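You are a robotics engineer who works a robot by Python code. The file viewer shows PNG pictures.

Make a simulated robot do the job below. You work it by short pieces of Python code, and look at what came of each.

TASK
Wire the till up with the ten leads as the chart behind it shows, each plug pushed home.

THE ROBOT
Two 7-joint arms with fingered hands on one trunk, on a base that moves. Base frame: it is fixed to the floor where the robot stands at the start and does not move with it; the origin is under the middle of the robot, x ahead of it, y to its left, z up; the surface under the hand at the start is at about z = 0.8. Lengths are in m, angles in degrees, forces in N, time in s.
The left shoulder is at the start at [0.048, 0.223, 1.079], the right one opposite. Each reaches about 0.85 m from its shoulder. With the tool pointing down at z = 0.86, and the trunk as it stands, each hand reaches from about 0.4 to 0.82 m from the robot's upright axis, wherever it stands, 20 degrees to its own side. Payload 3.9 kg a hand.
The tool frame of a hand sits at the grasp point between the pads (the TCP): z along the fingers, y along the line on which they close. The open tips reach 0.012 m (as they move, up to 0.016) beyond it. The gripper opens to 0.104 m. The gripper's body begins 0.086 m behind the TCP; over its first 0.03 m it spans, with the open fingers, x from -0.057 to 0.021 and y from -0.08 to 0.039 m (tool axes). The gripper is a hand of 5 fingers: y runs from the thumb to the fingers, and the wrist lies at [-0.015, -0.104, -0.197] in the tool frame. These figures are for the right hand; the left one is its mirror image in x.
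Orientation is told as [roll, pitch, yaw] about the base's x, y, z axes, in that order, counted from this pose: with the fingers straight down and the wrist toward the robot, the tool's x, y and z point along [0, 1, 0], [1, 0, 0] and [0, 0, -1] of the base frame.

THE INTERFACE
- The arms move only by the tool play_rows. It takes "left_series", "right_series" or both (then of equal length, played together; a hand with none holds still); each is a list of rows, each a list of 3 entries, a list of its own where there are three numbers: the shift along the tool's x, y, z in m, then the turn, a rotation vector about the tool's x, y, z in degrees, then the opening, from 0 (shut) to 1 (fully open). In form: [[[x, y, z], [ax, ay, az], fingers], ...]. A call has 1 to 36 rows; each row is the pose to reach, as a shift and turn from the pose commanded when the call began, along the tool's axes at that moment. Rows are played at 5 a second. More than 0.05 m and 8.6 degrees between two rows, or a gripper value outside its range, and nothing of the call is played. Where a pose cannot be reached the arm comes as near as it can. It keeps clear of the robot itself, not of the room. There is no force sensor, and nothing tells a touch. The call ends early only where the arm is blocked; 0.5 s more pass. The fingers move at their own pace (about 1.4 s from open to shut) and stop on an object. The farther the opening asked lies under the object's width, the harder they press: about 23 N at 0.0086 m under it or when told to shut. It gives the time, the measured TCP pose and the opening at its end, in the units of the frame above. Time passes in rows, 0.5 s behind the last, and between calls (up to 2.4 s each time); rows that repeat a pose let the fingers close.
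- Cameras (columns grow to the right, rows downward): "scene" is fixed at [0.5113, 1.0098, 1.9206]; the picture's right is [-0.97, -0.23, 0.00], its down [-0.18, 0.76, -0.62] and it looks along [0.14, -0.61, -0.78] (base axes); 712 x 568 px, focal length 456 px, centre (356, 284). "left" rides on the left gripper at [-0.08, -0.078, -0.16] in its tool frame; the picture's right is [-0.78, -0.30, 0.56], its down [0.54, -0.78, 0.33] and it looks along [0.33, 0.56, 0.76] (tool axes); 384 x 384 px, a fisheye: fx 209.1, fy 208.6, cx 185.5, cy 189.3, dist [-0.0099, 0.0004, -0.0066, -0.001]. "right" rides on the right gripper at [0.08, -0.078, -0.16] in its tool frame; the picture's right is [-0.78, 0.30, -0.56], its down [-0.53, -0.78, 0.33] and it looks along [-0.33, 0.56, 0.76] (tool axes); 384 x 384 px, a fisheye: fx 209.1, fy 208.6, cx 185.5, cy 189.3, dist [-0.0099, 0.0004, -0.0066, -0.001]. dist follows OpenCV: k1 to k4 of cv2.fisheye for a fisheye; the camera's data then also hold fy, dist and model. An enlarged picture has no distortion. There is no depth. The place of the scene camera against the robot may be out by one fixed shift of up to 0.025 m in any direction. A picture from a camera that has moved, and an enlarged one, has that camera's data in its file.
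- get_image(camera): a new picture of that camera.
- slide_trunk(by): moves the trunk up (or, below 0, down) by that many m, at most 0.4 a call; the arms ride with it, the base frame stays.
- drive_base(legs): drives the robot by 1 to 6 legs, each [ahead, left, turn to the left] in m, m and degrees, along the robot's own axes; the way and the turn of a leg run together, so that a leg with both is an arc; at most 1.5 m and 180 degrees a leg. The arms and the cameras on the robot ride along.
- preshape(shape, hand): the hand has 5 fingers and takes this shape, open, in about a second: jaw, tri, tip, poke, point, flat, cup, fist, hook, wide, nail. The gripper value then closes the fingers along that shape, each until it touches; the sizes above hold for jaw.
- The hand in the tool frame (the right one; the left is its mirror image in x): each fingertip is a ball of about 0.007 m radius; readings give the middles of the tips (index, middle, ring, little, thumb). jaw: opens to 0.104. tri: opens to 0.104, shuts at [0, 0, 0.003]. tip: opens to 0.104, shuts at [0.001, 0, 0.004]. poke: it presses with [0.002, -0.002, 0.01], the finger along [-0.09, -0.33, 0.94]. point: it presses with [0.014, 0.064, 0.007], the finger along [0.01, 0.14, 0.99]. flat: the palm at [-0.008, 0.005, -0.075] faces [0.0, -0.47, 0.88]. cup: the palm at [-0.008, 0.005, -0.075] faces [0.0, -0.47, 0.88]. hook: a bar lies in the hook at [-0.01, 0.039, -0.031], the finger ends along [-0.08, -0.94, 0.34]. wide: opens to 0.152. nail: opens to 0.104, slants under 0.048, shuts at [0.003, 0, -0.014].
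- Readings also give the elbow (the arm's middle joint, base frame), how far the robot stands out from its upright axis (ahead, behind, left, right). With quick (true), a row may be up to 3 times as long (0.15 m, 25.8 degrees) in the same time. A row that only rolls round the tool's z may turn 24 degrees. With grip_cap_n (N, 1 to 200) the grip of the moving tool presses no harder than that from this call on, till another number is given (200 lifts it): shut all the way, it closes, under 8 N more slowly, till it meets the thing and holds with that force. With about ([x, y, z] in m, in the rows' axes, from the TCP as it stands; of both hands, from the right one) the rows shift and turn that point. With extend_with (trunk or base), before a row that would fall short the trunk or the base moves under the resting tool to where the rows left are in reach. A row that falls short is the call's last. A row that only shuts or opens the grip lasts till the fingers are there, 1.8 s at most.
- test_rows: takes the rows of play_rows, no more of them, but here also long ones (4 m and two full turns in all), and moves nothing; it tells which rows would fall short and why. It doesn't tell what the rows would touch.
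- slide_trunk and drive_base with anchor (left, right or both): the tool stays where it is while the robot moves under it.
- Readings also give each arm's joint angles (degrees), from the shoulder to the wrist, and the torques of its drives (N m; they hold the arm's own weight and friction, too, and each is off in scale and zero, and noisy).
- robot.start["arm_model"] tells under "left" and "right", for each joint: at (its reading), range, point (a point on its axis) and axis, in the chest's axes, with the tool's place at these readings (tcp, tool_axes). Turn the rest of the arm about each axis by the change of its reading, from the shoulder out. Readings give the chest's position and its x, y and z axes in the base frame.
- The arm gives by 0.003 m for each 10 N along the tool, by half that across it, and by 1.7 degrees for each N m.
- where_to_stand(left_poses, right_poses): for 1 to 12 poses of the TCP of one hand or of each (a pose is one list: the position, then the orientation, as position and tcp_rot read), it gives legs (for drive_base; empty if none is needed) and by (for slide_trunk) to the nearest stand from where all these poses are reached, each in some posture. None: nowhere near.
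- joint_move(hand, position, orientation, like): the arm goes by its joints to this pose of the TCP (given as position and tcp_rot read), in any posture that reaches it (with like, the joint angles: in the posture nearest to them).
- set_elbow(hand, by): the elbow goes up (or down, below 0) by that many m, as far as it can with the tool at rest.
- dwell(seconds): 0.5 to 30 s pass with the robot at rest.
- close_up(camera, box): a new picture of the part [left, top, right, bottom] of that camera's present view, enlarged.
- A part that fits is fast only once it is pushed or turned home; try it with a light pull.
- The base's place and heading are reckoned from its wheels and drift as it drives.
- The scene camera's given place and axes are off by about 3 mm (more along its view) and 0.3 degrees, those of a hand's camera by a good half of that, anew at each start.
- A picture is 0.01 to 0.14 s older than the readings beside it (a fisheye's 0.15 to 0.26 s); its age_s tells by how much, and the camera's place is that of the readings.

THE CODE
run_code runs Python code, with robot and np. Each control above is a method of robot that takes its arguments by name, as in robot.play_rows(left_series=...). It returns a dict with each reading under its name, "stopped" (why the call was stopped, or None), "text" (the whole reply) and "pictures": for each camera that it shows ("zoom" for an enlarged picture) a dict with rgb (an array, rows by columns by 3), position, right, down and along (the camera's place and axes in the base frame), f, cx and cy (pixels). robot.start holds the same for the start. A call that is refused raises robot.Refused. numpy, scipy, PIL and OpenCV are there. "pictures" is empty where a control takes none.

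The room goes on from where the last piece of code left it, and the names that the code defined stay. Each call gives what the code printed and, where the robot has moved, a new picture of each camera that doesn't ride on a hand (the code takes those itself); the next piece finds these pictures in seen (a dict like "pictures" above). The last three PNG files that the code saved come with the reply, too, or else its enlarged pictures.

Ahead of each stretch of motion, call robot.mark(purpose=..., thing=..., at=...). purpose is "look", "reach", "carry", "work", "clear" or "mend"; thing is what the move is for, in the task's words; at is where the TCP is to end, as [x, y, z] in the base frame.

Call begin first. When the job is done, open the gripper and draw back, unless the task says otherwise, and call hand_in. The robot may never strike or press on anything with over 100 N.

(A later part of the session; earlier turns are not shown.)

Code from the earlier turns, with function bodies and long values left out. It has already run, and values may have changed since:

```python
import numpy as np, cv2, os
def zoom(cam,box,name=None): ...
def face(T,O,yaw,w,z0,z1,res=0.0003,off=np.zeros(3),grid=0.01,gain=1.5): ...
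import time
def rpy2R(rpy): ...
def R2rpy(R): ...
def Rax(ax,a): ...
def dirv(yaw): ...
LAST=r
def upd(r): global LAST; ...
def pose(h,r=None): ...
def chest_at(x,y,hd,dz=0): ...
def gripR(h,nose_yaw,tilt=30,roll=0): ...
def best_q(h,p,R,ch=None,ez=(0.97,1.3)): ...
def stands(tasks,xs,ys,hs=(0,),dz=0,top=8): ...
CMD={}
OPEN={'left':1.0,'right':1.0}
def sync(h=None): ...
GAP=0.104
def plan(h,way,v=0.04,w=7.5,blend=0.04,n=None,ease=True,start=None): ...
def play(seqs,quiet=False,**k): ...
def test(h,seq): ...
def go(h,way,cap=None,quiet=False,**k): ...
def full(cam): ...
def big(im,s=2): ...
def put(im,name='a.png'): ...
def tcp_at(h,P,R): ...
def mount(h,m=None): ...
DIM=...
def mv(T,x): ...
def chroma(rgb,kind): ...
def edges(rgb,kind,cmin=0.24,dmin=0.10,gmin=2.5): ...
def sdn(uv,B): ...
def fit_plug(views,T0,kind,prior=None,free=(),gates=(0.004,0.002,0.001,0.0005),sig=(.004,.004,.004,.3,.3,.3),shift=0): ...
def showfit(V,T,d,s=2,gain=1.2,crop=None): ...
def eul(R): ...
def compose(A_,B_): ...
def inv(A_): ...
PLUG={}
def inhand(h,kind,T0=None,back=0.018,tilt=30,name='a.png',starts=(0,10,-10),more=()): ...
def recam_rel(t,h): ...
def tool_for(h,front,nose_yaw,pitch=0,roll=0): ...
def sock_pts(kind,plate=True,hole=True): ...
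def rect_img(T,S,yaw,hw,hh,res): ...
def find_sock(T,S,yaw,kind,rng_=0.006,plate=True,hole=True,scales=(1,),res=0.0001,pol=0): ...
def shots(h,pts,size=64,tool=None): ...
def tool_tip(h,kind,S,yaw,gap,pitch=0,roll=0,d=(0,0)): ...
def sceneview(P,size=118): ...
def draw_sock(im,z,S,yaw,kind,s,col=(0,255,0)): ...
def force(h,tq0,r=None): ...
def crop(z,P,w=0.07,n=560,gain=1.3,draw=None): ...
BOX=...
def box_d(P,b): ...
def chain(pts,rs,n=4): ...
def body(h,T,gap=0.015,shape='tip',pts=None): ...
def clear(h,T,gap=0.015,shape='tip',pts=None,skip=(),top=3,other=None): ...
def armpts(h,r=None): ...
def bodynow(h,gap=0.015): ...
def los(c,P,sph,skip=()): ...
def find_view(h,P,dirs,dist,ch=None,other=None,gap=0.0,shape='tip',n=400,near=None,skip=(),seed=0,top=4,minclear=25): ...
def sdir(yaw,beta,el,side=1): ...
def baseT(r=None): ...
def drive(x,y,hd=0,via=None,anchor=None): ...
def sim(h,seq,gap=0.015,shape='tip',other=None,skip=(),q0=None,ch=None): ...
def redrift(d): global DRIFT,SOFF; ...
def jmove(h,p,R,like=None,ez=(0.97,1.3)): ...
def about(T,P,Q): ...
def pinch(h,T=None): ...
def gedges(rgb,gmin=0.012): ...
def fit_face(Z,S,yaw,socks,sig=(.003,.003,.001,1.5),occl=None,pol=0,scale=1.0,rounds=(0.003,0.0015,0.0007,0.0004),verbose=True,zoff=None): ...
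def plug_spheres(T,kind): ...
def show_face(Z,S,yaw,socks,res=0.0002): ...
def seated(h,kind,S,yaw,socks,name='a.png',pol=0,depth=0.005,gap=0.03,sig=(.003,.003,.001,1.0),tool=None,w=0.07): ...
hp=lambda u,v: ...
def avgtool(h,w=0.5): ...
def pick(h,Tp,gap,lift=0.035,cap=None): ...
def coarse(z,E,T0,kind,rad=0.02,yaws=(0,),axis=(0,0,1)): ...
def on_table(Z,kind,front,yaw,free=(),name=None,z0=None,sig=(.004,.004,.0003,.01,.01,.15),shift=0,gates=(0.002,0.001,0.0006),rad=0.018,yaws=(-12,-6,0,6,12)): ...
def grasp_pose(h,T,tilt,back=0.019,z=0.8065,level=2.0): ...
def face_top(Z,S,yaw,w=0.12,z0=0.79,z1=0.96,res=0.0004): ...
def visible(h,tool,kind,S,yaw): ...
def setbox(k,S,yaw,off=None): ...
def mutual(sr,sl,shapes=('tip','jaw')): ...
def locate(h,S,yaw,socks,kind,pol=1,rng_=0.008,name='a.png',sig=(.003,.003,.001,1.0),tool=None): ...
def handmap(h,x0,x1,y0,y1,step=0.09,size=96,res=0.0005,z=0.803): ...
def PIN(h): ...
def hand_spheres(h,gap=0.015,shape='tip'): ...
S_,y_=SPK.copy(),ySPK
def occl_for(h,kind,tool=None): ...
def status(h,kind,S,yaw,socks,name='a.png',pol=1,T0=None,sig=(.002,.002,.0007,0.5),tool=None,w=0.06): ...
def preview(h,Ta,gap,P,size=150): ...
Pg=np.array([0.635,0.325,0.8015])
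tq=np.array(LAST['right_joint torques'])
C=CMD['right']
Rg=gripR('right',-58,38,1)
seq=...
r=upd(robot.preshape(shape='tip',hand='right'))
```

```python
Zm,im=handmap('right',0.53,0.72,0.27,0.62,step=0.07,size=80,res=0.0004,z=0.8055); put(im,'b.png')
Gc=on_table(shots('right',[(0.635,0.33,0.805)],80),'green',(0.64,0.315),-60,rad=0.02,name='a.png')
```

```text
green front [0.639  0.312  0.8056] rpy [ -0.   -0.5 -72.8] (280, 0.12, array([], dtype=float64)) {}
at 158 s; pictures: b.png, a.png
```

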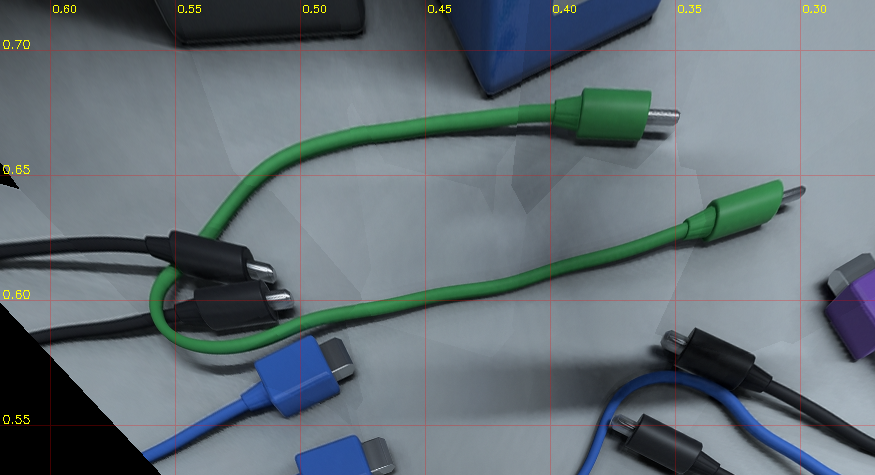

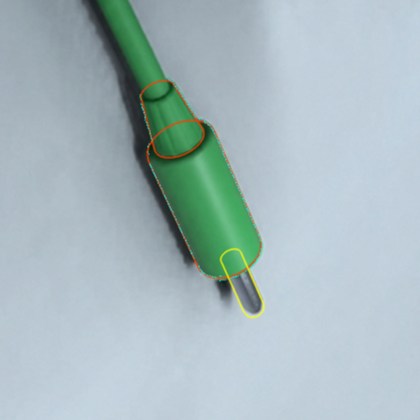

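```python
Ta=grasp_pose('right',Gc,38,0.018,0.8068,1.5)
seq=plan('right',[(Ta[0]+[0,0,0.025],Ta[1],0.022/GAP,0.01),(Ta[0],Ta[1],0.021/GAP)],v=0.015,w=5)
r=play({'right':seq+[(Ta[0],Ta[1],0.0)]},grip_cap_n=10); print(np.array(r['right_fingertips'])[[0,4]])
robot.mark(purpose='carry',thing='green lead plug',at=[0.68,0.377,0.825])
r=go('right',[(Ta[0]+[0,0,0.018],Ta[1],0)],v=0.007,cap=200); print(np.array(r['right_fingertips'])[[0,4]])
T=inhand('right','green',tilt=38,back=0.018,name='a.png')
```

```text
right [0.6334 0.3316 0.8113] [-38.0, -1.5, 17.6] gap 0.0118 q [ 105   24 -119  105   34  -73   59] elb [0.37 0.16 1.11] err mm [0.3 0.8 1.4] deg 0.4
[[ 0.0006  0.0093  0.0028]
 [-0.0009 -0.0101  0.0022]]
right [0.6333 0.3314 0.8285] [-37.8, -1.3, 17.4] gap 0.0 q [ 108   25 -118  106   37  -73   58] elb [0.37 0.16 1.12] err mm [0.2 0.6 0.6] deg 0.3
[[ 0.0038 -0.0094 -0.0022]
 [-0.0063  0.0056 -0.0016]]
pinch in plug frame mm [-18.    0.    0.9] plug in base [0.6365 0.3137 0.826 ] rpy [  1.5  10.2 -72.5] (1, 0.0, array([], dtype=float64))
at 165 s; pictures: scene, a.png
```

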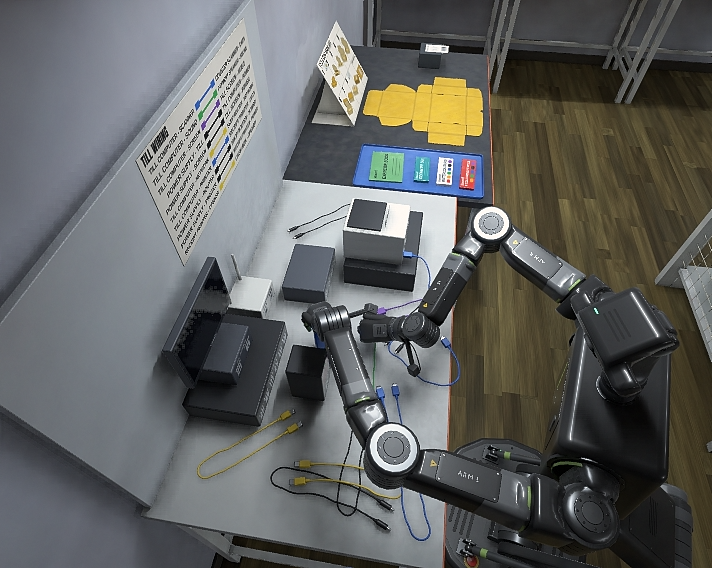

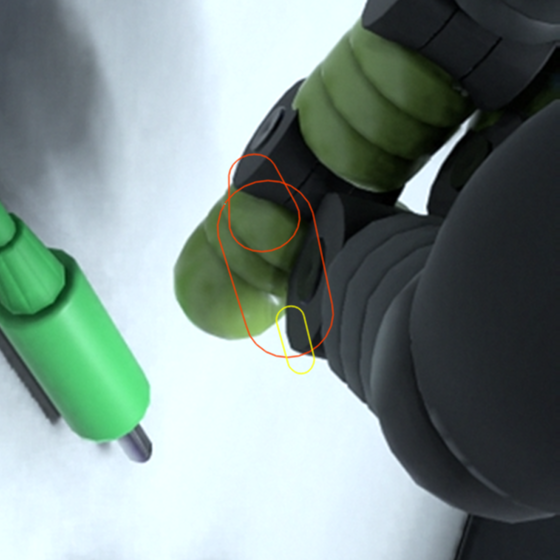

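```python
def gripA(h,nose_yaw,roll=0,tilt=0):
    """index side toward the plug's nose; roll leans the hand over to its finger side"""
    s=1 if h=='right' else -1; R=rpy2R([0,0,nose_yaw-90*s])
    return Rax(dirv(nose_yaw),s*roll)@Rax(dirv(nose_yaw+90),-tilt)@R
def PINS(h,shape):
    s=1 if h=='right' else -1
    return np.array([0.003*s,-0.001,-0.0147]) if shape=='nail' else np.array([0.0005*s,0,0.0035])
def PIN(h): return PINS(h,LAST[h+'_shape'])
def at(h,P,R,shape): return (np.array(P,float)-R@PINS(h,shape),R)
Gc=on_table(shots('right',[(0.63,0.33,0.805)],80),'green',(0.632,0.312),-70,rad=0.02,name='a.png')
yG=eul(Gc[1])[2]; Pg=Gc[0]-0.016*dirv(yG)+[0,0,0.003]
Tpick=at('left',Pg,gripA('left',yG),'nail'); print('pick',clear('left',Tpick,0.021,'nail',top=4)); b=best_q('left',*Tpick); print(b and (round(b[0]),np.round(b[1]),b[2][3]))
for roll in (20,30,40,45):
    Ti=at('left',S_-dirv(y_)*0.02+[0,0,0.002],gripA('left',y_,roll),'nail'); b=best_q('left',*Ti)
    print(roll,clear('left',Ti,0.008,'nail',top=3),b and (round(b[0]),np.round(b[1]),b[2][3]))
```

```text
green front [0.6225 0.3091 0.8059] rpy [  0.   -0.9 -78.4] (304, 0.13, array([], dtype=float64)) {}
pick [(0.9, 'table', 'index'), (57.1, 'speaker', 'index'), (95.8, 'cash', 'cam'), (96.9, 'printer', 'cam')]
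(10, array([ 85., -13., -89.,  61.,  41., -92.,  97.]), array([0.4715, 0.6209, 1.0106]))
20 [(0.4, 'speaker', 'palm'), (13.1, 'table', 'index'), (50.4, 'scanner', 'index')] None
30 [(1.5, 'speaker', 'palm'), (11.4, 'table', 'index'), (47.6, 'scanner', 'index')] (5, array([ 93., -18., -90.,  21.,  86., -93., 166.]), array([0.4629, 0.5949, 1.0541]))
40 [(5.5, 'speaker', 'palm'), (9.8, 'table', 'index'), (40.5, 'scanner', 'cam')] (4, array([  73.,  -15.,  -36.,   47.,   29., -104.,  165.]), array([0.4561, 0.6246, 0.9589]))
45 [(6.5, 'speaker', 'index'), (7.8, 'table', 'middle'), (32.0, 'scanner', 'cam')] (-3, array([  68.,  -14.,  -32.,   54.,   25., -104.,  164.]), array([0.4487, 0.6331, 0.9345]))
at 165 s; pictures: a.png
```

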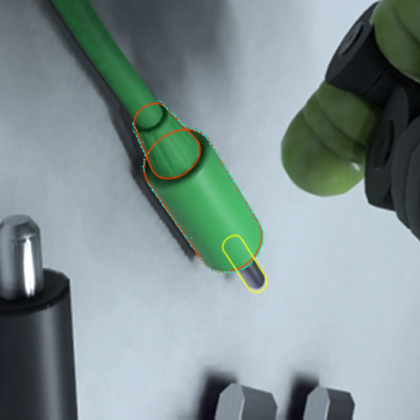

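```python
Ti=at('left',S_-dirv(y_)*0.024+[0,0,0.002],gripA('left',y_,35),'nail')
LB=body('left',Ti,0.008,'nail'); LB2=body('left',(Ti[0]-dirv(y_)*0.015,Ti[1]),0.008,'nail'); LBB=(np.r_[LB[0],LB2[0]],np.r_[LB[1],LB2[1]])
cands=[]
for ny in (-20,0,20,40):
    for tilt in (0,15,30):
        for roll in (0,15,30,45):
            for off in (0,0.012):
                R=gripR('right',ny,tilt,roll); P=S_+dirv(y_)*0.036-dirv(y_+90)*off; P[2]=0.891+0.008
                T_=at('right',P,R,'tip'); c=clear('right',T_,0.004,'tip',skip=('speaker',),other=LBB,top=1)[0]; c2=clear('right',T_,0.004,'tip',top=30); c2=[x for x in c2 if x[1]=='speaker'][0]
                C=compose(T_,mount('right'))[0]; l=los(C,S_-dirv(y_)*0.004,LB[0],skip=('table',))
                cands.append((c[0],ny,tilt,roll,off,c[1:],c2[0],c2[2],round(l*1000),C.round(2)))
cands.sort(key=lambda a:-a[0])
for c in cands[:14]: print(c)
```

```text
(32.0, 20, 0, 45, 0.012, ('other cam', 'index'), -5.0, 'thumb', 6, array([0.73, 0.2 , 0.96]))
(31.4, 40, 0, 45, 0.012, ('other cam', 'ring'), -5.0, 'thumb', 2, array([0.79, 0.21, 0.96]))
(29.8, 40, 15, 45, 0.012, ('other wrist', 'index'), -4.9, 'thumb', 5, array([0.75, 0.2 , 0.94]))
(25.3, 20, 0, 45, 0, ('other cam', 'index'), -5.0, 'thumb', 6, array([0.72, 0.21, 0.96]))
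(23.8, 40, 15, 45, 0, ('other wrist', 'index'), -4.9, 'thumb', 5, array([0.75, 0.21, 0.94]))
(23.5, 40, 0, 45, 0, ('other cam', 'ring'), -5.0, 'thumb', 2, array([0.79, 0.22, 0.96]))
(21.8, 40, 30, 45, 0.012, ('other wrist', 'index'), -4.9, 'thumb', 6, array([0.71, 0.2 , 0.92]))
(18.5, 20, 0, 30, 0.012, ('other cam', 'middle'), -3.1, 'thumb', 3, array([0.72, 0.22, 1.  ]))
(17.5, 40, 15, 30, 0.012, ('other cam', 'ring'), -3.0, 'thumb', 5, array([0.74, 0.21, 0.98]))
(17.2, 0, 0, 30, 0.012, ('other cam', 'index'), -3.1, 'thumb', -7, array([0.66, 0.24, 1.  ]))
(17.2, 20, 15, 45, 0, ('other wrist', 'index'), -4.9, 'thumb', 1, array([0.68, 0.22, 0.94]))
(16.2, -20, 0, 45, 0.012, ('printer', 'wrist'), -5.0, 'thumb', -5, array([0.61, 0.26, 0.96]))
(15.5, 0, 0, 45, 0, ('printer', 'wrist'), -5.0, 'thumb', -4, array([0.66, 0.23, 0.96]))
(15.4, 40, 30, 45, 0, ('other wrist', 'index'), -4.9, 'thumb', 6, array([0.71, 0.21, 0.92]))
at 165 s; pictures: none, as the robot has not moved
```

```python
G1=on_table(shots('right',[(0.667,0.375,0.805)],80),'green',(0.667,0.359),-93,rad=0.012)
y1=eul(G1[1])[2]; Tpick=at('left',G1[0]-0.016*dirv(y1)+[0,0,0.003],gripA('left',y1),'nail'); print(clear('left',Tpick,0.021,'nail'))
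Ti=at('left',S_-dirv(y_)*0.026+[0,0,0.002],gripA('left',y_,42),'nail')
Pst=S_+dirv(y_)*0.036-dirv(y_+90)*0.010; Pst[2]=0.899
Tst=at('right',Pst,gripR('right',20,10,28),'tip')
print(clear('right',Tst,0.004,'tip',other=body('left',Ti,0.008,'nail'),top=4))
def stands2(tasks,xs,ys,hs,dz=0,top=8,pairs=()):
    out=[]
    for hd in hs:
        for x in xs:
            for y in ys:
                ch=chest_at(x,y,hd,dz); sc=[];B=[];cl=[]
                for h,T_,shape in tasks:
                    b=best_q(h,T_[0],T_[1],ch,ez=(1.0,1.35))
                    if b is None or b[0]<0: sc.append(-99); break
                    sc.append(b[0]); S,N=body(h,T_,0.01,shape,b[2]); B.append((S,N)); A_=S[N=='arm']
                    cl.append(min((box_d(A_[:,:3],bx)-A_[:,3]).min() for bx in BOX.values())*1000)
                else:
                    for i,j in pairs:
                        cl.append((np.linalg.norm(B[i][0][:,None,:3]-B[j][0][None,:,:3],axis=2)-B[i][0][:,None,3]-B[j][0][None,:,3]).min()*1000)
                    out.append((min(min(sc),min(cl)+10),x,y,hd,np.round(sc),np.round(cl)))
    out.sort(key=lambda a:-a[0])
    for o in out[:top]: print(round(o[0]),np.round(o[1:4],3),o[4],o[5])
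t=time.time()
stands2([('left',Ti,'nail'),('left',Tpick,'nail'),('right',Tst,'tip')],(0.1,0.17,0.24),(0.05,0.15,0.25,0.35,0.45),(0,15,30,45),pairs=[(0,2)]); print(time.time()-t)
```

```text
green front [0.6742 0.3618 0.8057] rpy [  0.   -0.3 -93.6] (374, 0.16, array([], dtype=float64)) {}
[(-21.9, 'speaker', 'palm'), (0.7, 'table', 'index'), (40.1, 'scanner', 'palm')]
[(-2.7, 'speaker', 'thumb'), (28.3, 'other wrist', 'index'), (45.1, 'printer', 'wrist'), (61.4, 'scanner', 'index')]
-30 [ 0.24  0.05 15.  ] [24. 30. 24.] [ 73.  99. -40.  28.]
-36 [ 0.1   0.35 15.  ] [15. 25. 36.] [ 73.  99. -46.  28.]
-41 [0.24 0.15 0.  ] [ 2. 13. 19.] [ 73.  99. -51.  28.]
-45 [ 0.1   0.25 15.  ] [22. 39. 36.] [ 73.  99. -55.  28.]
-46 [ 0.24  0.15 30.  ] [21. 39. 40.] [ 73.  99. -56.  28.]
-48 [ 0.24  0.25 45.  ] [10. 18. 28.] [ 73.  99. -58.  28.]
-50 [ 0.24  0.15 15.  ] [11. 25. 40.] [ 73.  99. -60.  28.]
-50 [ 0.24  0.15 45.  ] [20. 30. 37.] [ 73.  99. -60.  28.]
19.62505531311035
at 165 s; pictures: 823_zoom.png
```

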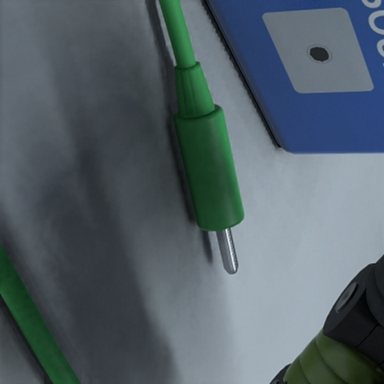

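```python
Zl=shots('left',[(0.868,0.40,0.822),(0.866,0.445,0.822)],tool=pose('left')); 
robot.mark(purpose='clear',thing='green lead plug',at=[0.48,0.18,1.08])
C=CMD['right']; Rpk=rpy2R([-10,0,25])
sr=plan('right',[(C[0]+[-0.02,-0.01,0.08],C[1],0.03/GAP,0.04),([0.50,0.17,1.10],Rpk,0.03/GAP)])
Cs=S_+dirv(y_)*0.034; Rsg=rpy2R([0,0,y_-90]); Pg=Cs-dirv(y_)*0.008; Pg[2]=0.874
Cl=CMD['left']
sl=plan('left',[(Cl[0]+[0,0,0.03],Cl[1],0.02/GAP,0.01),(Pg+[0,0,0.045],Rsg,0.093/GAP)],n=len(sr))
sim('right',sr,None); sim('left',sl,None,'jaw'); print(clear('left',(Pg,Rsg),0.093,'jaw',top=4)); print(test('right',sr))
r=play({'right':sr,'left':sl}); print(np.array(r['left_fingertips']))
```

```text
right rows 11 clear (32.5, 'table', 'index', 0) margin 26 ikerr 0.0001 q [ 140.   67. -101.  104.  103.  -76.   -1.]
left rows 11 clear (-3.1, 'speaker', 'index', 0) margin 33 ikerr 0.0001 q [101.  10. -87.  55.  96. -57.  -9.]
[(8.0, 'speaker', 'thumb'), (12.7, 'scanner', 'thumb'), (63.0, 'table', 'index'), (70.6, 'comp', 'little')]
every row is in reach
right fingertips at the last pose, as now bent (base frame): [[0.489, 0.17, 1.102], [0.497, 0.17, 1.152], [0.5, 0.155, 1.163], [0.503, 0.146, 1.171], [0.507, 0.168, 1.104]]
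right [0.4999 0.1696 1.1009] [-10.2, -0.1, 25.2] gap 0.0305 q [ 140   68 -100  104  103  -77   -1] elb [0.15 0.03 1.17] err mm [-0.1 -0.4  0.9] deg 0.3
left [0.7277 0.3994 0.9186] [-0.1, 0.0, -64.7] gap 0.0955 q [100   9 -86  55  95 -58  -9] elb [0.52 0.74 1.09] err mm [-0.5 -0.8 -0.4] deg 0.1
[[-0.0051  0.0531  0.0053]
 [ 0.0112  0.0539  0.0048]
 [ 0.027   0.054   0.0007]
 [ 0.0423  0.0515 -0.0164]
 [-0.0003 -0.0553  0.0034]]
at 168 s; pictures: scene, 825_zoom.png, 827_zoom.png
```

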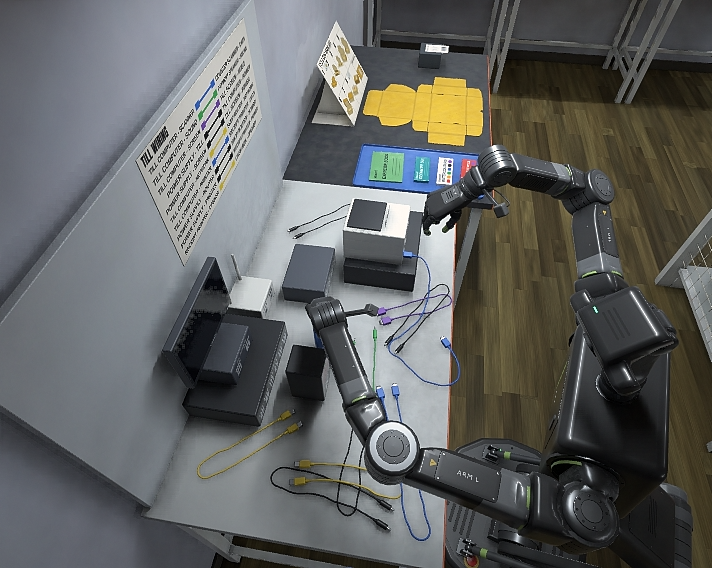

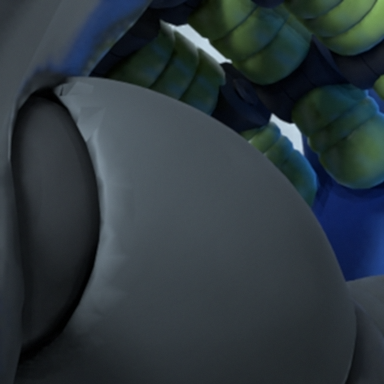

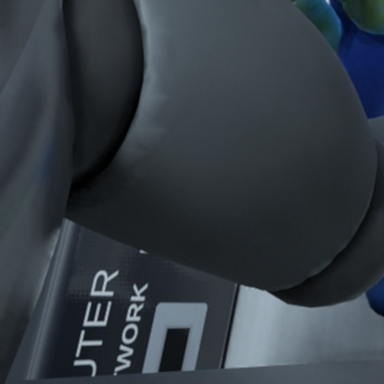

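```python
CS=[(-0.2215,'blue'),(-0.1772,'green'),(-0.1329,'purple'),(-0.0886,'yellow'),(-0.0443,'blue'),(0,'black')]
put(np.hstack([big(full('left')['rgb'],1.6),big(full('right')['rgb'],1.6)]),'b.png')
Zr=shots('right',[(0.868,0.40,0.822),(0.95,0.30,0.822),(0.79,0.21,0.822)])
put(np.vstack([face(Zr,(0.866,0.42),4,0.2,0.79,0.87,0.0003),face(Zr,(0.948,0.295),4,0.2,0.79,0.87,0.0003)]))
```

```text
at 168 s; pictures: b.png, a.png
```

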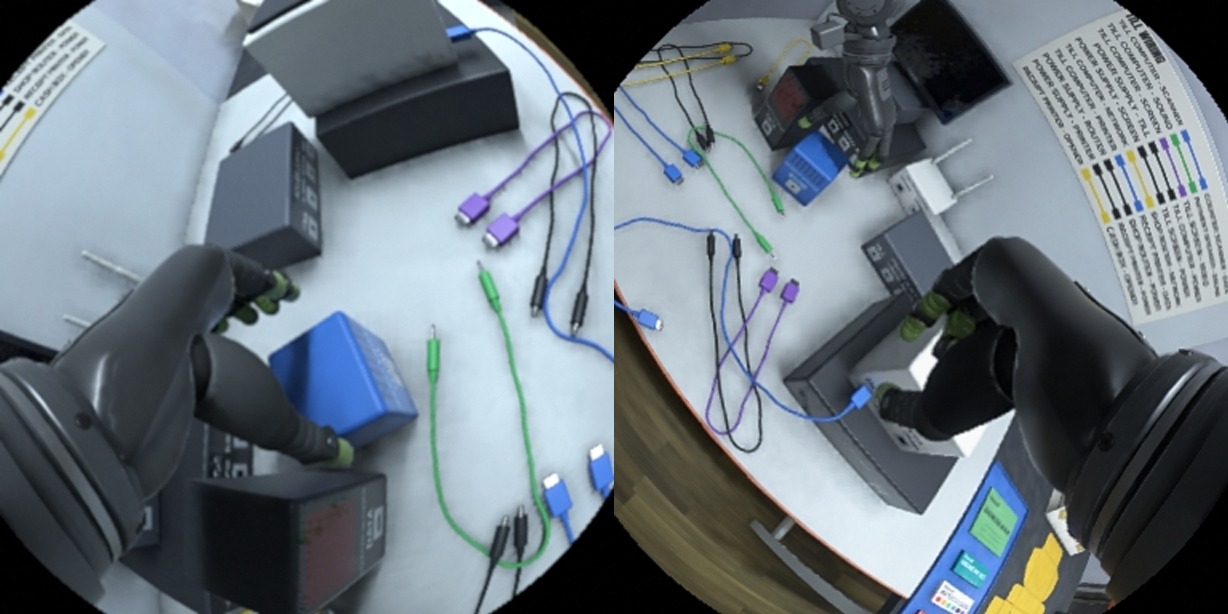

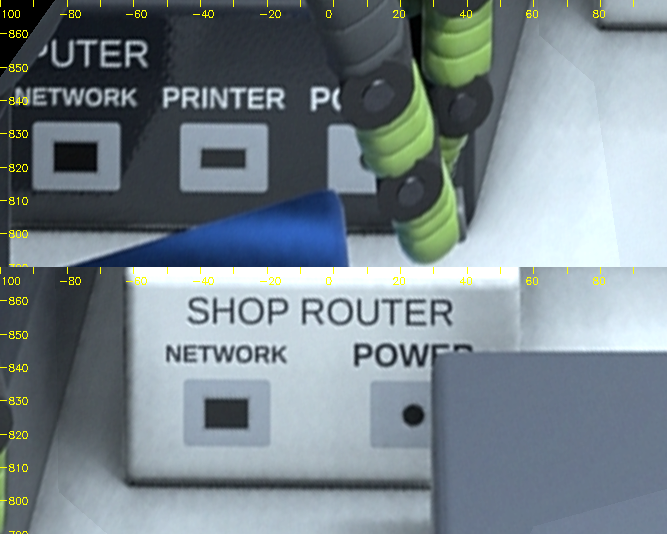

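```python
robot.mark(purpose='reach',thing='payment speaker',at=list(Pg))
sl=plan('left',[(Pg,Rsg,0.093/GAP)],v=0.02); sl+=[(Pg,Rsg,0.05/GAP)]
r=play({'left':sl},grip_cap_n=200); print(np.array(r['left_fingertips']))
robot.mark(purpose='carry',thing='payment speaker, against the till computer',at=[0.825,0.41,0.874])
C2=np.array([0.8325,0.41,0.874]); R2=rpy2R([0,0,4-90]); P2=C2-dirv(4)*0.008
Pm=np.array([0.79,0.398,0.882])
sl=plan('left',[(Pg+[0.003,-0.002,0.008],Rsg,None,0.005),(Pm,R2,None,0.02),(P2+[0,0,0.005],R2,None,0.003),(P2,R2,None)],v=0.025,w=6)
sim('left',sl,0.075,'jaw',skip=('speaker',))
r=play({'left':sl})
zs=sceneview((0.8,0.42,0.86)); put(np.hstack([zs['rgb'],big(full('right')['rgb'],568/384)]))
```

```text
left [0.727  0.4007 0.8744] [0.1, 0.3, -64.7] gap 0.087 q [ 96  10 -89  55  94 -54  -9] elb [0.51 0.75 1.07] err mm [-1.2  0.5  0.4] deg 0.3
[[-0.0064  0.0483  0.0058]
 [ 0.0102  0.0478  0.0033]
 [ 0.0265  0.0478  0.    ]
 [ 0.0419  0.0481 -0.0134]
 [-0.0014 -0.044   0.0051]]
left rows 8 clear (5.8, 'comp', 'ring', 7) margin 3 ikerr 0.061 q [ 95.  -8. -77.   5. 111. -70. -68.]
left [0.7691 0.3964 0.8827] [0.1, 0.2, -77.9] gap 0.0863 q [ 98 -12 -79   4 109 -68 -56] elb [0.48 0.63 1.08] err mm [-55.4 -13.    8.7] deg 8.1
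at 172 s; pictures: scene, a.png
```

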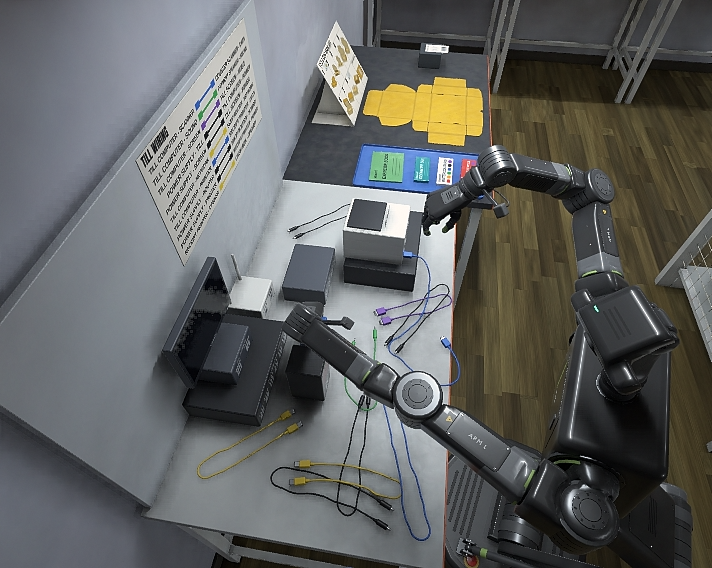

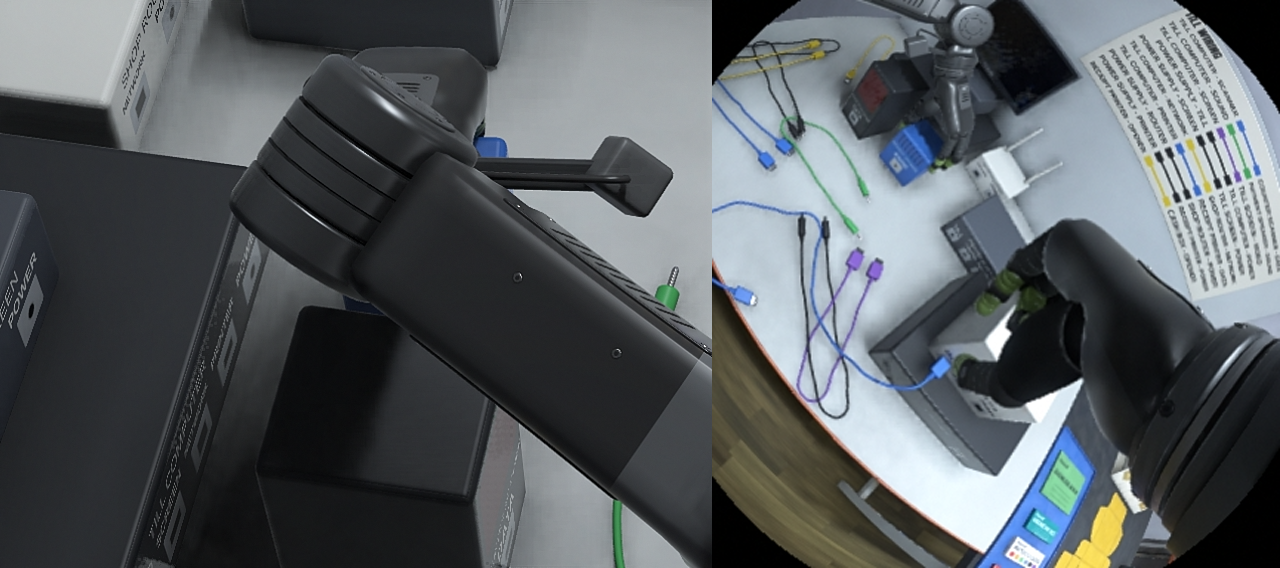

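```python
import inspect, time
r = robot.get_image(camera='scene')
print(r['text'][:3000])
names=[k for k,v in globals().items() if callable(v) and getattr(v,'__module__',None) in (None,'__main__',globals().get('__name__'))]
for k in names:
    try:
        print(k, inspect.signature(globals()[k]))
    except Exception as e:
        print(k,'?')
```

```text
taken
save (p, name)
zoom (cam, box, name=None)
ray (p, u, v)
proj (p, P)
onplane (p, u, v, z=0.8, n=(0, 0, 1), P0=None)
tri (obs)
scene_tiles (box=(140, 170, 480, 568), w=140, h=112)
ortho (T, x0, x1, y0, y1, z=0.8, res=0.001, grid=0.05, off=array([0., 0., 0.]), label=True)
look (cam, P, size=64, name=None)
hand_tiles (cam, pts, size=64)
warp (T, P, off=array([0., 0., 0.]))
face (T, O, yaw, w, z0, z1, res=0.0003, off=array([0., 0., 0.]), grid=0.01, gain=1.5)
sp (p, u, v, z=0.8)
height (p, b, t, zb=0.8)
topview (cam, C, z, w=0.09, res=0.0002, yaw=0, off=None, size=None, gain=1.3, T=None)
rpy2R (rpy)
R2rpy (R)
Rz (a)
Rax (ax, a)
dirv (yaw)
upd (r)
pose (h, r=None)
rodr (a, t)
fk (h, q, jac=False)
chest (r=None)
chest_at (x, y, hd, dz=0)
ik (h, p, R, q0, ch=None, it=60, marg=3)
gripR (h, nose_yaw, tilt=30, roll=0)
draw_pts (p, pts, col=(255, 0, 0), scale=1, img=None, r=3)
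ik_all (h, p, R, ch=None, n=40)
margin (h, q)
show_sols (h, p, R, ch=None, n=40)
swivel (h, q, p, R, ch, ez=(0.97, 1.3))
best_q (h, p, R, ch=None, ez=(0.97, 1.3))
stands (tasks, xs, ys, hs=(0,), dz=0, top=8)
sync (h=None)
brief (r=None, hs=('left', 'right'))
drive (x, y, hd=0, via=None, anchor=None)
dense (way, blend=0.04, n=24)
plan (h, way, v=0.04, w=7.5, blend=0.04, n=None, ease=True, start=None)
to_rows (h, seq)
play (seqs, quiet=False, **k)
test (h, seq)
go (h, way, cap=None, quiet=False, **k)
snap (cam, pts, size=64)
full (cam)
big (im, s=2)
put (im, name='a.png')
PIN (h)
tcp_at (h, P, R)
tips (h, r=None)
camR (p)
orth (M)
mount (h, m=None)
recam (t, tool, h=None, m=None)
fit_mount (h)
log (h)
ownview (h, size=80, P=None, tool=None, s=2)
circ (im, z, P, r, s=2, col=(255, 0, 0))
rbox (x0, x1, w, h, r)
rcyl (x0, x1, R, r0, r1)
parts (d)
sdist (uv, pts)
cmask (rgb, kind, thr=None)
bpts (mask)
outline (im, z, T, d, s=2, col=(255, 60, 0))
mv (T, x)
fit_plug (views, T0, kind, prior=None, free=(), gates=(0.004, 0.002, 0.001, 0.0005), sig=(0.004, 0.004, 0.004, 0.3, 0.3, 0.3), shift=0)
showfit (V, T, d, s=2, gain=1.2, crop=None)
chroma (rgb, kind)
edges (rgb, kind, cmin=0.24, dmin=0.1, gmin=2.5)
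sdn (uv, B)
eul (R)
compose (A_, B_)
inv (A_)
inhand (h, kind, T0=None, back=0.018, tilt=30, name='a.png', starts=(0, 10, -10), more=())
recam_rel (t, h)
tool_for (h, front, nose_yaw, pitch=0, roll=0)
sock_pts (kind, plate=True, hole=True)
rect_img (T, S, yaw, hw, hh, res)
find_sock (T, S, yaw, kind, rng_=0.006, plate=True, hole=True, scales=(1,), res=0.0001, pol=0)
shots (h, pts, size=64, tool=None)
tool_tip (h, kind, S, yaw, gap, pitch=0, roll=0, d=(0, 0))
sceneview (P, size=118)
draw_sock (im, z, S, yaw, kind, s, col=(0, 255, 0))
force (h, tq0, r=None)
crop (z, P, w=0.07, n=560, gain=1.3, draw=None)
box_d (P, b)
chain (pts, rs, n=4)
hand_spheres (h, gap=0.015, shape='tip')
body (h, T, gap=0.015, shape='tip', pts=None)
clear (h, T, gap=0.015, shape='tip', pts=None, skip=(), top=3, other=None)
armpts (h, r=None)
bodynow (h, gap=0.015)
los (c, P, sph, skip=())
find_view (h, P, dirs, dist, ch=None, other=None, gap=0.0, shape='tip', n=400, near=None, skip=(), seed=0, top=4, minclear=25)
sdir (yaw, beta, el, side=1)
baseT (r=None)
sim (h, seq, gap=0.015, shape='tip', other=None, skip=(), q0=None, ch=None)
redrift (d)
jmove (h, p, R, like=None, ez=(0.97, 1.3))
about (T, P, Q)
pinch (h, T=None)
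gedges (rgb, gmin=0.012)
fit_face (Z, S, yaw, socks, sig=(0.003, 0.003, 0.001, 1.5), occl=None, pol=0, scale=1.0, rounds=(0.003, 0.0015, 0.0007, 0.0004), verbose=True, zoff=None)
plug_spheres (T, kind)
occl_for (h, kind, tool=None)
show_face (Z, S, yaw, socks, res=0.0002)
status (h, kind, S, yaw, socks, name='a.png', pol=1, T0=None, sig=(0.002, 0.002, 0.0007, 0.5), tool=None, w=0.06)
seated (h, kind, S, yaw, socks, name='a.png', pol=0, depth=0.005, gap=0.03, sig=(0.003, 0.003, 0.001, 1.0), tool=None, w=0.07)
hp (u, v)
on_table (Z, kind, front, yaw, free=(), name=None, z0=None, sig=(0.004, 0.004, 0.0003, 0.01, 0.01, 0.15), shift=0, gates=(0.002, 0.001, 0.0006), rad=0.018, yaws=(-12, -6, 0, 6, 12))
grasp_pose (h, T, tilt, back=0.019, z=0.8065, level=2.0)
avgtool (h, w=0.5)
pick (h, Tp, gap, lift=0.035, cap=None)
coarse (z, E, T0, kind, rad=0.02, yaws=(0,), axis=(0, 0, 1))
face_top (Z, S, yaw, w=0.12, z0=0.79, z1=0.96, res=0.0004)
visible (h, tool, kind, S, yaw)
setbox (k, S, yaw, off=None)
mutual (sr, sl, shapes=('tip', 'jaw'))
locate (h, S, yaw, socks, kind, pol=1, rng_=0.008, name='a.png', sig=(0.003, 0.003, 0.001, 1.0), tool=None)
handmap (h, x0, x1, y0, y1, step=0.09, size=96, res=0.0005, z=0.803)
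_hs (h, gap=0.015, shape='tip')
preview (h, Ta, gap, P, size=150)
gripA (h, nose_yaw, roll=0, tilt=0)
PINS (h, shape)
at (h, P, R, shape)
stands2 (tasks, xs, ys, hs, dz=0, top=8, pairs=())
at 172 s; pictures: none, as the robot has not moved
```

```python
print(LAST['text'])
print(CMD['left'], pose('left'))
import dis
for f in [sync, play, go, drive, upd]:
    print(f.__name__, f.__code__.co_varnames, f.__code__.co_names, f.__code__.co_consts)
z=zoom('scene',[150,230,400,480]); put(big(z['rgb'],1),'a.png')
put(r['pictures']['scene']['rgb'],'b.png')
zl=full('left'); put(big(zl['rgb'],2),'c.png')
```

```text
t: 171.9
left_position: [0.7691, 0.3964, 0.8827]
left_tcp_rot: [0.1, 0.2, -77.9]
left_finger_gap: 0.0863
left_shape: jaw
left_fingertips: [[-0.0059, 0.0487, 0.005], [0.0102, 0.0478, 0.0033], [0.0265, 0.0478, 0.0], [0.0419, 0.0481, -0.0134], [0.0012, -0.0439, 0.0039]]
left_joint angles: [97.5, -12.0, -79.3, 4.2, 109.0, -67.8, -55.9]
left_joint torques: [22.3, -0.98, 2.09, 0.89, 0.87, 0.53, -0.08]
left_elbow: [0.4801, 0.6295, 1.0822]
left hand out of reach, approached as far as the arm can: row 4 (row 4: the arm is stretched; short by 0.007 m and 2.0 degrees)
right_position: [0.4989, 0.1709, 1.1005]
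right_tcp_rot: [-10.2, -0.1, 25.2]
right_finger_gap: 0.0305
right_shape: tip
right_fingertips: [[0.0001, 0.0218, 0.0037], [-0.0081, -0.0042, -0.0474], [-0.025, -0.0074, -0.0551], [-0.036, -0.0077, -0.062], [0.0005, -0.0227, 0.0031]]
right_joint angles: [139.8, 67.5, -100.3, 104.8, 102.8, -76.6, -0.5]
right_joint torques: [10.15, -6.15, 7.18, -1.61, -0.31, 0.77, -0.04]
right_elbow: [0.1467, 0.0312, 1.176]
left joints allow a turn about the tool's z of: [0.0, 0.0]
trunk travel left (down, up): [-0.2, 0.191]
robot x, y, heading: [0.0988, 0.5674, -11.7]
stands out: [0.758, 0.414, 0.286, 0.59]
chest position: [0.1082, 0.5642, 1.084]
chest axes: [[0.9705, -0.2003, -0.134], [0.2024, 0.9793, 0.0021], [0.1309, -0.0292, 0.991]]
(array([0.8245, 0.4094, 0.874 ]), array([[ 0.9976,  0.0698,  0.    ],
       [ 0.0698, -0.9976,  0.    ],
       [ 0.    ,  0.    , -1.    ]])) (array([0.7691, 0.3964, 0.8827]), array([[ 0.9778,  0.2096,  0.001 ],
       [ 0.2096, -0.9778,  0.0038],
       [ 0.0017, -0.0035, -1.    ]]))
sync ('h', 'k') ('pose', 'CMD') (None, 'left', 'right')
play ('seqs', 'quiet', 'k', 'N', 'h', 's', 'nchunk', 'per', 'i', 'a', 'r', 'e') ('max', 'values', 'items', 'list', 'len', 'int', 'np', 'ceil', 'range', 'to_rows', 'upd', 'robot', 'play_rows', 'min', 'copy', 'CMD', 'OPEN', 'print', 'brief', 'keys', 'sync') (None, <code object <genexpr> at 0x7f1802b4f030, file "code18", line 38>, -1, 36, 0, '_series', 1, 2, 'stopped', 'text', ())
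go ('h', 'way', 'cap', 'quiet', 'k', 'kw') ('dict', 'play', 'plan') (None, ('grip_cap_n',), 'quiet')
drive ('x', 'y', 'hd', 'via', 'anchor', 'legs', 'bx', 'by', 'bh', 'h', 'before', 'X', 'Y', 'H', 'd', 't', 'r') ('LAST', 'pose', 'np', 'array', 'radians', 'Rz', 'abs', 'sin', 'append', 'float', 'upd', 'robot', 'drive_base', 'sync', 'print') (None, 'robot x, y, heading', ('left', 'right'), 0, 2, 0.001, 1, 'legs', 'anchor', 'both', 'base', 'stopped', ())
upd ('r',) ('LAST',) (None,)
at 172 s; pictures: a.png, b.png, c.png
```

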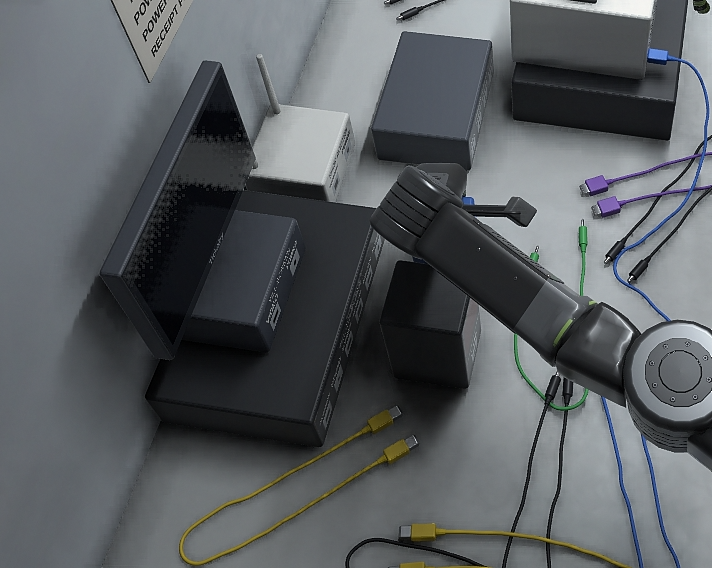

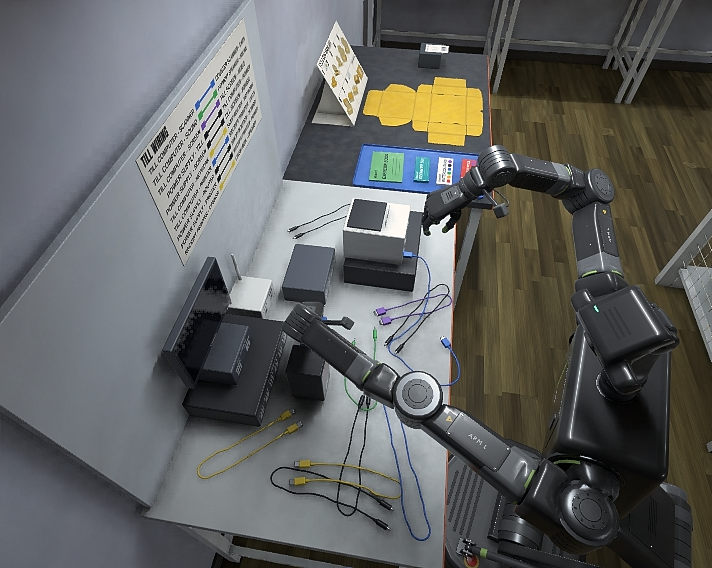

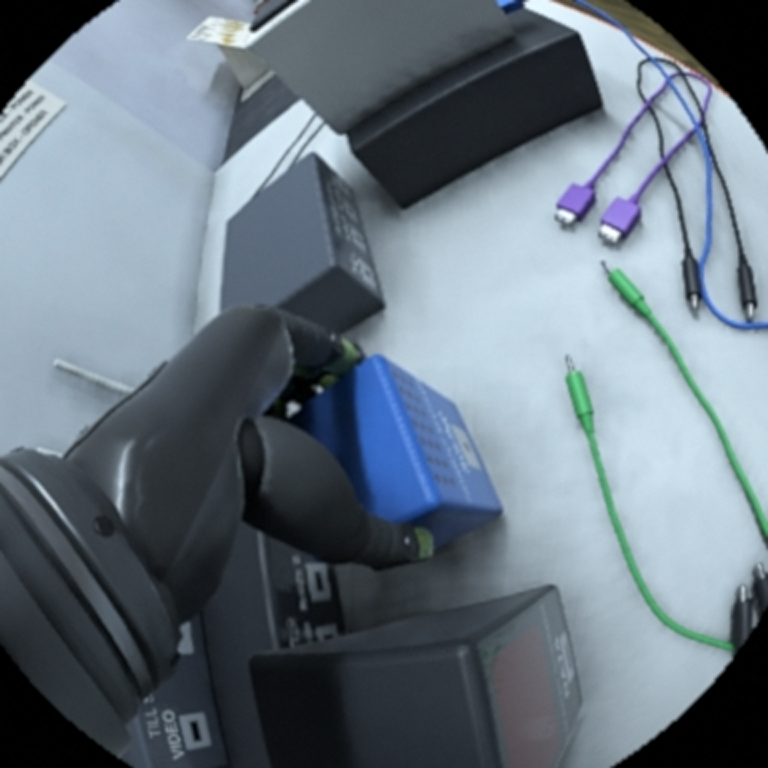

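```python
sync('left')
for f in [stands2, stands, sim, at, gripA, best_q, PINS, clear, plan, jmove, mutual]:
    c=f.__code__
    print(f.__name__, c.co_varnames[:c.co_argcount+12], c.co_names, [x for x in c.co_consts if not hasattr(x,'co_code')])
print(BOX)
print(DIM)
print(PINS('left','nail'), PINS('left','tip'))
print(R2rpy(gripA('left',-94)),R2rpy(gripA('left',4)),R2rpy(gripA('right',4)),R2rpy(gripA('right',65)))
print(robot.start['arm_model']['left'])
```

```text
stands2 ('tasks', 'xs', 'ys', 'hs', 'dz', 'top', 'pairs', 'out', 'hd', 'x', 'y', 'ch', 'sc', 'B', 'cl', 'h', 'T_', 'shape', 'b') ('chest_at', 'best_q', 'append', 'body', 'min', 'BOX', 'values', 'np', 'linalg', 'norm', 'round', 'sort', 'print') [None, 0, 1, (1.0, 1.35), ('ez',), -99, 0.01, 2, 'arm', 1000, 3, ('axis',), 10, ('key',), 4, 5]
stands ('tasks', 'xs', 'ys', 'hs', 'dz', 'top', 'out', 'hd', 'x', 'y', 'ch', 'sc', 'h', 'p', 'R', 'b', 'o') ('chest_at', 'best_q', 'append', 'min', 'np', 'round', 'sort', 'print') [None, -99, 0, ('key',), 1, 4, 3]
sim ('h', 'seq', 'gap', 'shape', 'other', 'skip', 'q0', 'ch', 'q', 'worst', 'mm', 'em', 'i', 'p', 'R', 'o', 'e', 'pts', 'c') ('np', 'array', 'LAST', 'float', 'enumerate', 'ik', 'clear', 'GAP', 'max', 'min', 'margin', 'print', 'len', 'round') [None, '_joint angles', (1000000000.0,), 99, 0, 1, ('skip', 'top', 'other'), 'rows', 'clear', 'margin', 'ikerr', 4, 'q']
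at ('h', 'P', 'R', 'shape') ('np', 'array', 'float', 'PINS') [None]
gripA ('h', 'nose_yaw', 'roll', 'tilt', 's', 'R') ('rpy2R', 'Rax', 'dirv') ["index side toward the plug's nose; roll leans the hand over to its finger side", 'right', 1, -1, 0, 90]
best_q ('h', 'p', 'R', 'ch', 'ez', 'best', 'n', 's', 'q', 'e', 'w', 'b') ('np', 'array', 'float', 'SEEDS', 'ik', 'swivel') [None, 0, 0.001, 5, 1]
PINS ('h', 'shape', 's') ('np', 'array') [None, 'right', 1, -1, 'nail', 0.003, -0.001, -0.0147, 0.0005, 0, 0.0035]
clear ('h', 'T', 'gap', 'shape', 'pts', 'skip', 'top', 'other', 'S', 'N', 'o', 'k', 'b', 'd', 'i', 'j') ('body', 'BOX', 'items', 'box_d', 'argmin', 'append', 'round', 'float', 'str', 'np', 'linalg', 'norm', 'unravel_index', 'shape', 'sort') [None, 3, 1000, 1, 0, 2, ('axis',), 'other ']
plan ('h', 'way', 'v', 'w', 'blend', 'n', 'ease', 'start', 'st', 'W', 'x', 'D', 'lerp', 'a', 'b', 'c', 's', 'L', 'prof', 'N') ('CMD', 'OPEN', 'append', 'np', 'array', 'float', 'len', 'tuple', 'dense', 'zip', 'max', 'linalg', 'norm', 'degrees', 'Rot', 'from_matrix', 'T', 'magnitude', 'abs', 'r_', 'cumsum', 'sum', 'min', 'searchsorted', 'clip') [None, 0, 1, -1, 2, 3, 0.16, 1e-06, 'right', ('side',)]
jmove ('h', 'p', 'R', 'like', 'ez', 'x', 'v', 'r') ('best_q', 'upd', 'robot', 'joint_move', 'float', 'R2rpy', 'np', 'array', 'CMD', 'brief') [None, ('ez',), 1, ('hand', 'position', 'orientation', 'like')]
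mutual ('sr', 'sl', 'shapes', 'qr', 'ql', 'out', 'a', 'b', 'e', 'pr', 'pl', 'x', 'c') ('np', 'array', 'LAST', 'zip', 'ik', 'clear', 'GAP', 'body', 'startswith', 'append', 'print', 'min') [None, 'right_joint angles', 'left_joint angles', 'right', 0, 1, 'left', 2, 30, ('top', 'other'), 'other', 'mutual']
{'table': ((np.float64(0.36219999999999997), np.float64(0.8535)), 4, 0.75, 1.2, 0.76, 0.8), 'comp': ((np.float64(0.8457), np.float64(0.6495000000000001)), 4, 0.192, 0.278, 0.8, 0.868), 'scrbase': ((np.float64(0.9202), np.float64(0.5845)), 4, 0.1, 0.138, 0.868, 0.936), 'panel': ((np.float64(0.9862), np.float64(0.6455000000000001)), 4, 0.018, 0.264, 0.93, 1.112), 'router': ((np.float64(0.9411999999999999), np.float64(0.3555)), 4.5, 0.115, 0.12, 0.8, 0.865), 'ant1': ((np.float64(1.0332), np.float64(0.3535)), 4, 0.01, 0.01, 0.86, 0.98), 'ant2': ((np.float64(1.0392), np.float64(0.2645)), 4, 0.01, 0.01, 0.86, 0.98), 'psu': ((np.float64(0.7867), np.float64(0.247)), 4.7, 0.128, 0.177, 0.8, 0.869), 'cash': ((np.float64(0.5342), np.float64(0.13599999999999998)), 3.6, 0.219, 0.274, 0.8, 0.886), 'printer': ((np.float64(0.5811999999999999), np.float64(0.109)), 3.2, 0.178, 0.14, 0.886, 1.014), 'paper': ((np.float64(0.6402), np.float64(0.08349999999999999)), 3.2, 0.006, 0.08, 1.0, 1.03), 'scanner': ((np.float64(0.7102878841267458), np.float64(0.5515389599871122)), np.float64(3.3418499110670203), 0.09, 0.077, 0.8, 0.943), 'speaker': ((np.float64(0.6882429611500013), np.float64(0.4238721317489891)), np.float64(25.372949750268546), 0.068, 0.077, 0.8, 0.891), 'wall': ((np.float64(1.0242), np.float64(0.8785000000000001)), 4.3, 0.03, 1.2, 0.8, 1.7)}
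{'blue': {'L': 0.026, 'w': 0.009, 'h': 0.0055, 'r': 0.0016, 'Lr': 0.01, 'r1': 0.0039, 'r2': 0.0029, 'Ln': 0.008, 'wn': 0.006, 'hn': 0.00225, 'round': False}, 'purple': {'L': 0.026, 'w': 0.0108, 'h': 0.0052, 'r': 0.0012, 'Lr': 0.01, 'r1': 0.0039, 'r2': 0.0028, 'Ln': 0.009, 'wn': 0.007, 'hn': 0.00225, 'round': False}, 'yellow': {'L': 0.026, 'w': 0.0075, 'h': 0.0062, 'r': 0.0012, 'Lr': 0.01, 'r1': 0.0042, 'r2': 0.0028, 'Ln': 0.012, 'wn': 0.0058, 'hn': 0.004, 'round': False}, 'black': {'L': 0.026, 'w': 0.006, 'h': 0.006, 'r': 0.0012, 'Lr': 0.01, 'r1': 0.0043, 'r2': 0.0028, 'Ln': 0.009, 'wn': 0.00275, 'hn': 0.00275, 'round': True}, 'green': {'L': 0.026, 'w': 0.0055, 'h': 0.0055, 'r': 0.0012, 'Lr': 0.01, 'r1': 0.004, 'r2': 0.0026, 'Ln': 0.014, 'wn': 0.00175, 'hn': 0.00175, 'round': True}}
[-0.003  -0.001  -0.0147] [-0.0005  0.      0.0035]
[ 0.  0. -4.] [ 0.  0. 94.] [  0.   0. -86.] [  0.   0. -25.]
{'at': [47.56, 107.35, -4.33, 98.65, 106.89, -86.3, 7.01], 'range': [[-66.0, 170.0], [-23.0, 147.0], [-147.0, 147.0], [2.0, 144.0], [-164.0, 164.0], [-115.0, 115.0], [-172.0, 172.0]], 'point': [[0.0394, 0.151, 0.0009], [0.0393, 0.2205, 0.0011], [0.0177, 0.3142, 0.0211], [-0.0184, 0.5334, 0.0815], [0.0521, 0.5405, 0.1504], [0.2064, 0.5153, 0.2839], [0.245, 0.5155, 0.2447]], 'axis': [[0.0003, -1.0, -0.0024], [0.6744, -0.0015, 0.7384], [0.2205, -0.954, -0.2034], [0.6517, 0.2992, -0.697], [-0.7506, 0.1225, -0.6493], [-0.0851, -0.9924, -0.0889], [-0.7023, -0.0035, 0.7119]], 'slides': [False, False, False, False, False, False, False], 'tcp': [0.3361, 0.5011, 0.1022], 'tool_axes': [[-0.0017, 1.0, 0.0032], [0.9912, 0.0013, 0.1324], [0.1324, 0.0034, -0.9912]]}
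at 172 s; pictures: none, as the robot has not moved
```

```python
t0=time.time()
P2=np.array([0.8245,0.4094,0.874]); R2=rpy2R([0,0,-86])
Sspk=np.array([0.80,0.408,0.822])
Tpick=at('left',np.array([0.674,0.362,0.8055])-dirv(-94)*0.018,gripA('left',-94),'nail')
Tins=at('left',Sspk-dirv(4)*0.018,gripA('left',4),'nail')
print(Tpick,Tins)
Bsave=dict(BOX)
BOX['speaker']=((0.7958,0.446),4,0.068,0.077,0.8,0.891)
tasks=[('left',(P2,R2),'jaw'),('left',Tpick,'nail'),('left',Tins,'nail'),('left',pose('left'),'jaw')]
o=stands2(tasks,[0.2,0.24,0.28],[0.05,0.15,0.25,0.35],[0,15,30],top=12)
print(time.time()-t0)
```

```text
(array([0.6765, 0.3829, 0.7908]), array([[ 0.0698,  0.9976,  0.    ],
       [ 0.9976, -0.0698,  0.    ],
       [ 0.    ,  0.    , -1.    ]])) (array([0.779 , 0.4075, 0.8073]), array([[-0.9976, -0.0698,  0.    ],
       [-0.0698,  0.9976,  0.    ],
       [ 0.    ,  0.    , -1.    ]]))
23 [ 0.24  0.15 15.  ] [29. 25. 23. 40.] [ 71. 109.  80.  79.]
21 [0.2  0.15 0.  ] [33. 22. 21. 40.] [ 72. 109.  80.  76.]
19 [0.24 0.05 0.  ] [29. 19. 22. 39.] [ 74. 109.  80.  81.]
19 [0.2  0.25 0.  ] [40. 22. 19. 40.] [ 72. 109.  80.  64.]
18 [ 0.28  0.25 15.  ] [40. 18. 18. 40.] [ 69. 106.  80.  61.]
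17 [0.24 0.35 0.  ] [40. 22. 17. 40.] [60. 87. 80. 59.]
17 [ 0.28  0.15 15.  ] [37. 17. 22. 40.] [ 73. 109.  80.  76.]
15 [0.2  0.35 0.  ] [40. 30. 15. 40.] [ 65. 100.  78.  57.]
15 [ 0.24  0.25 15.  ] [32. 27. 15. 40.] [ 73. 109.  80.  70.]
15 [0.24 0.25 0.  ] [40. 15. 18. 40.] [ 63. 104.  80.  61.]
14 [0.24 0.15 0.  ] [38. 14. 21. 40.] [ 72. 109.  80.  75.]
12 [0.28 0.05 0.  ] [33. 12. 20. 40.] [ 74. 109.  80.  79.]
13.022631645202637
at 172 s; pictures: none, as the robot has not moved
```

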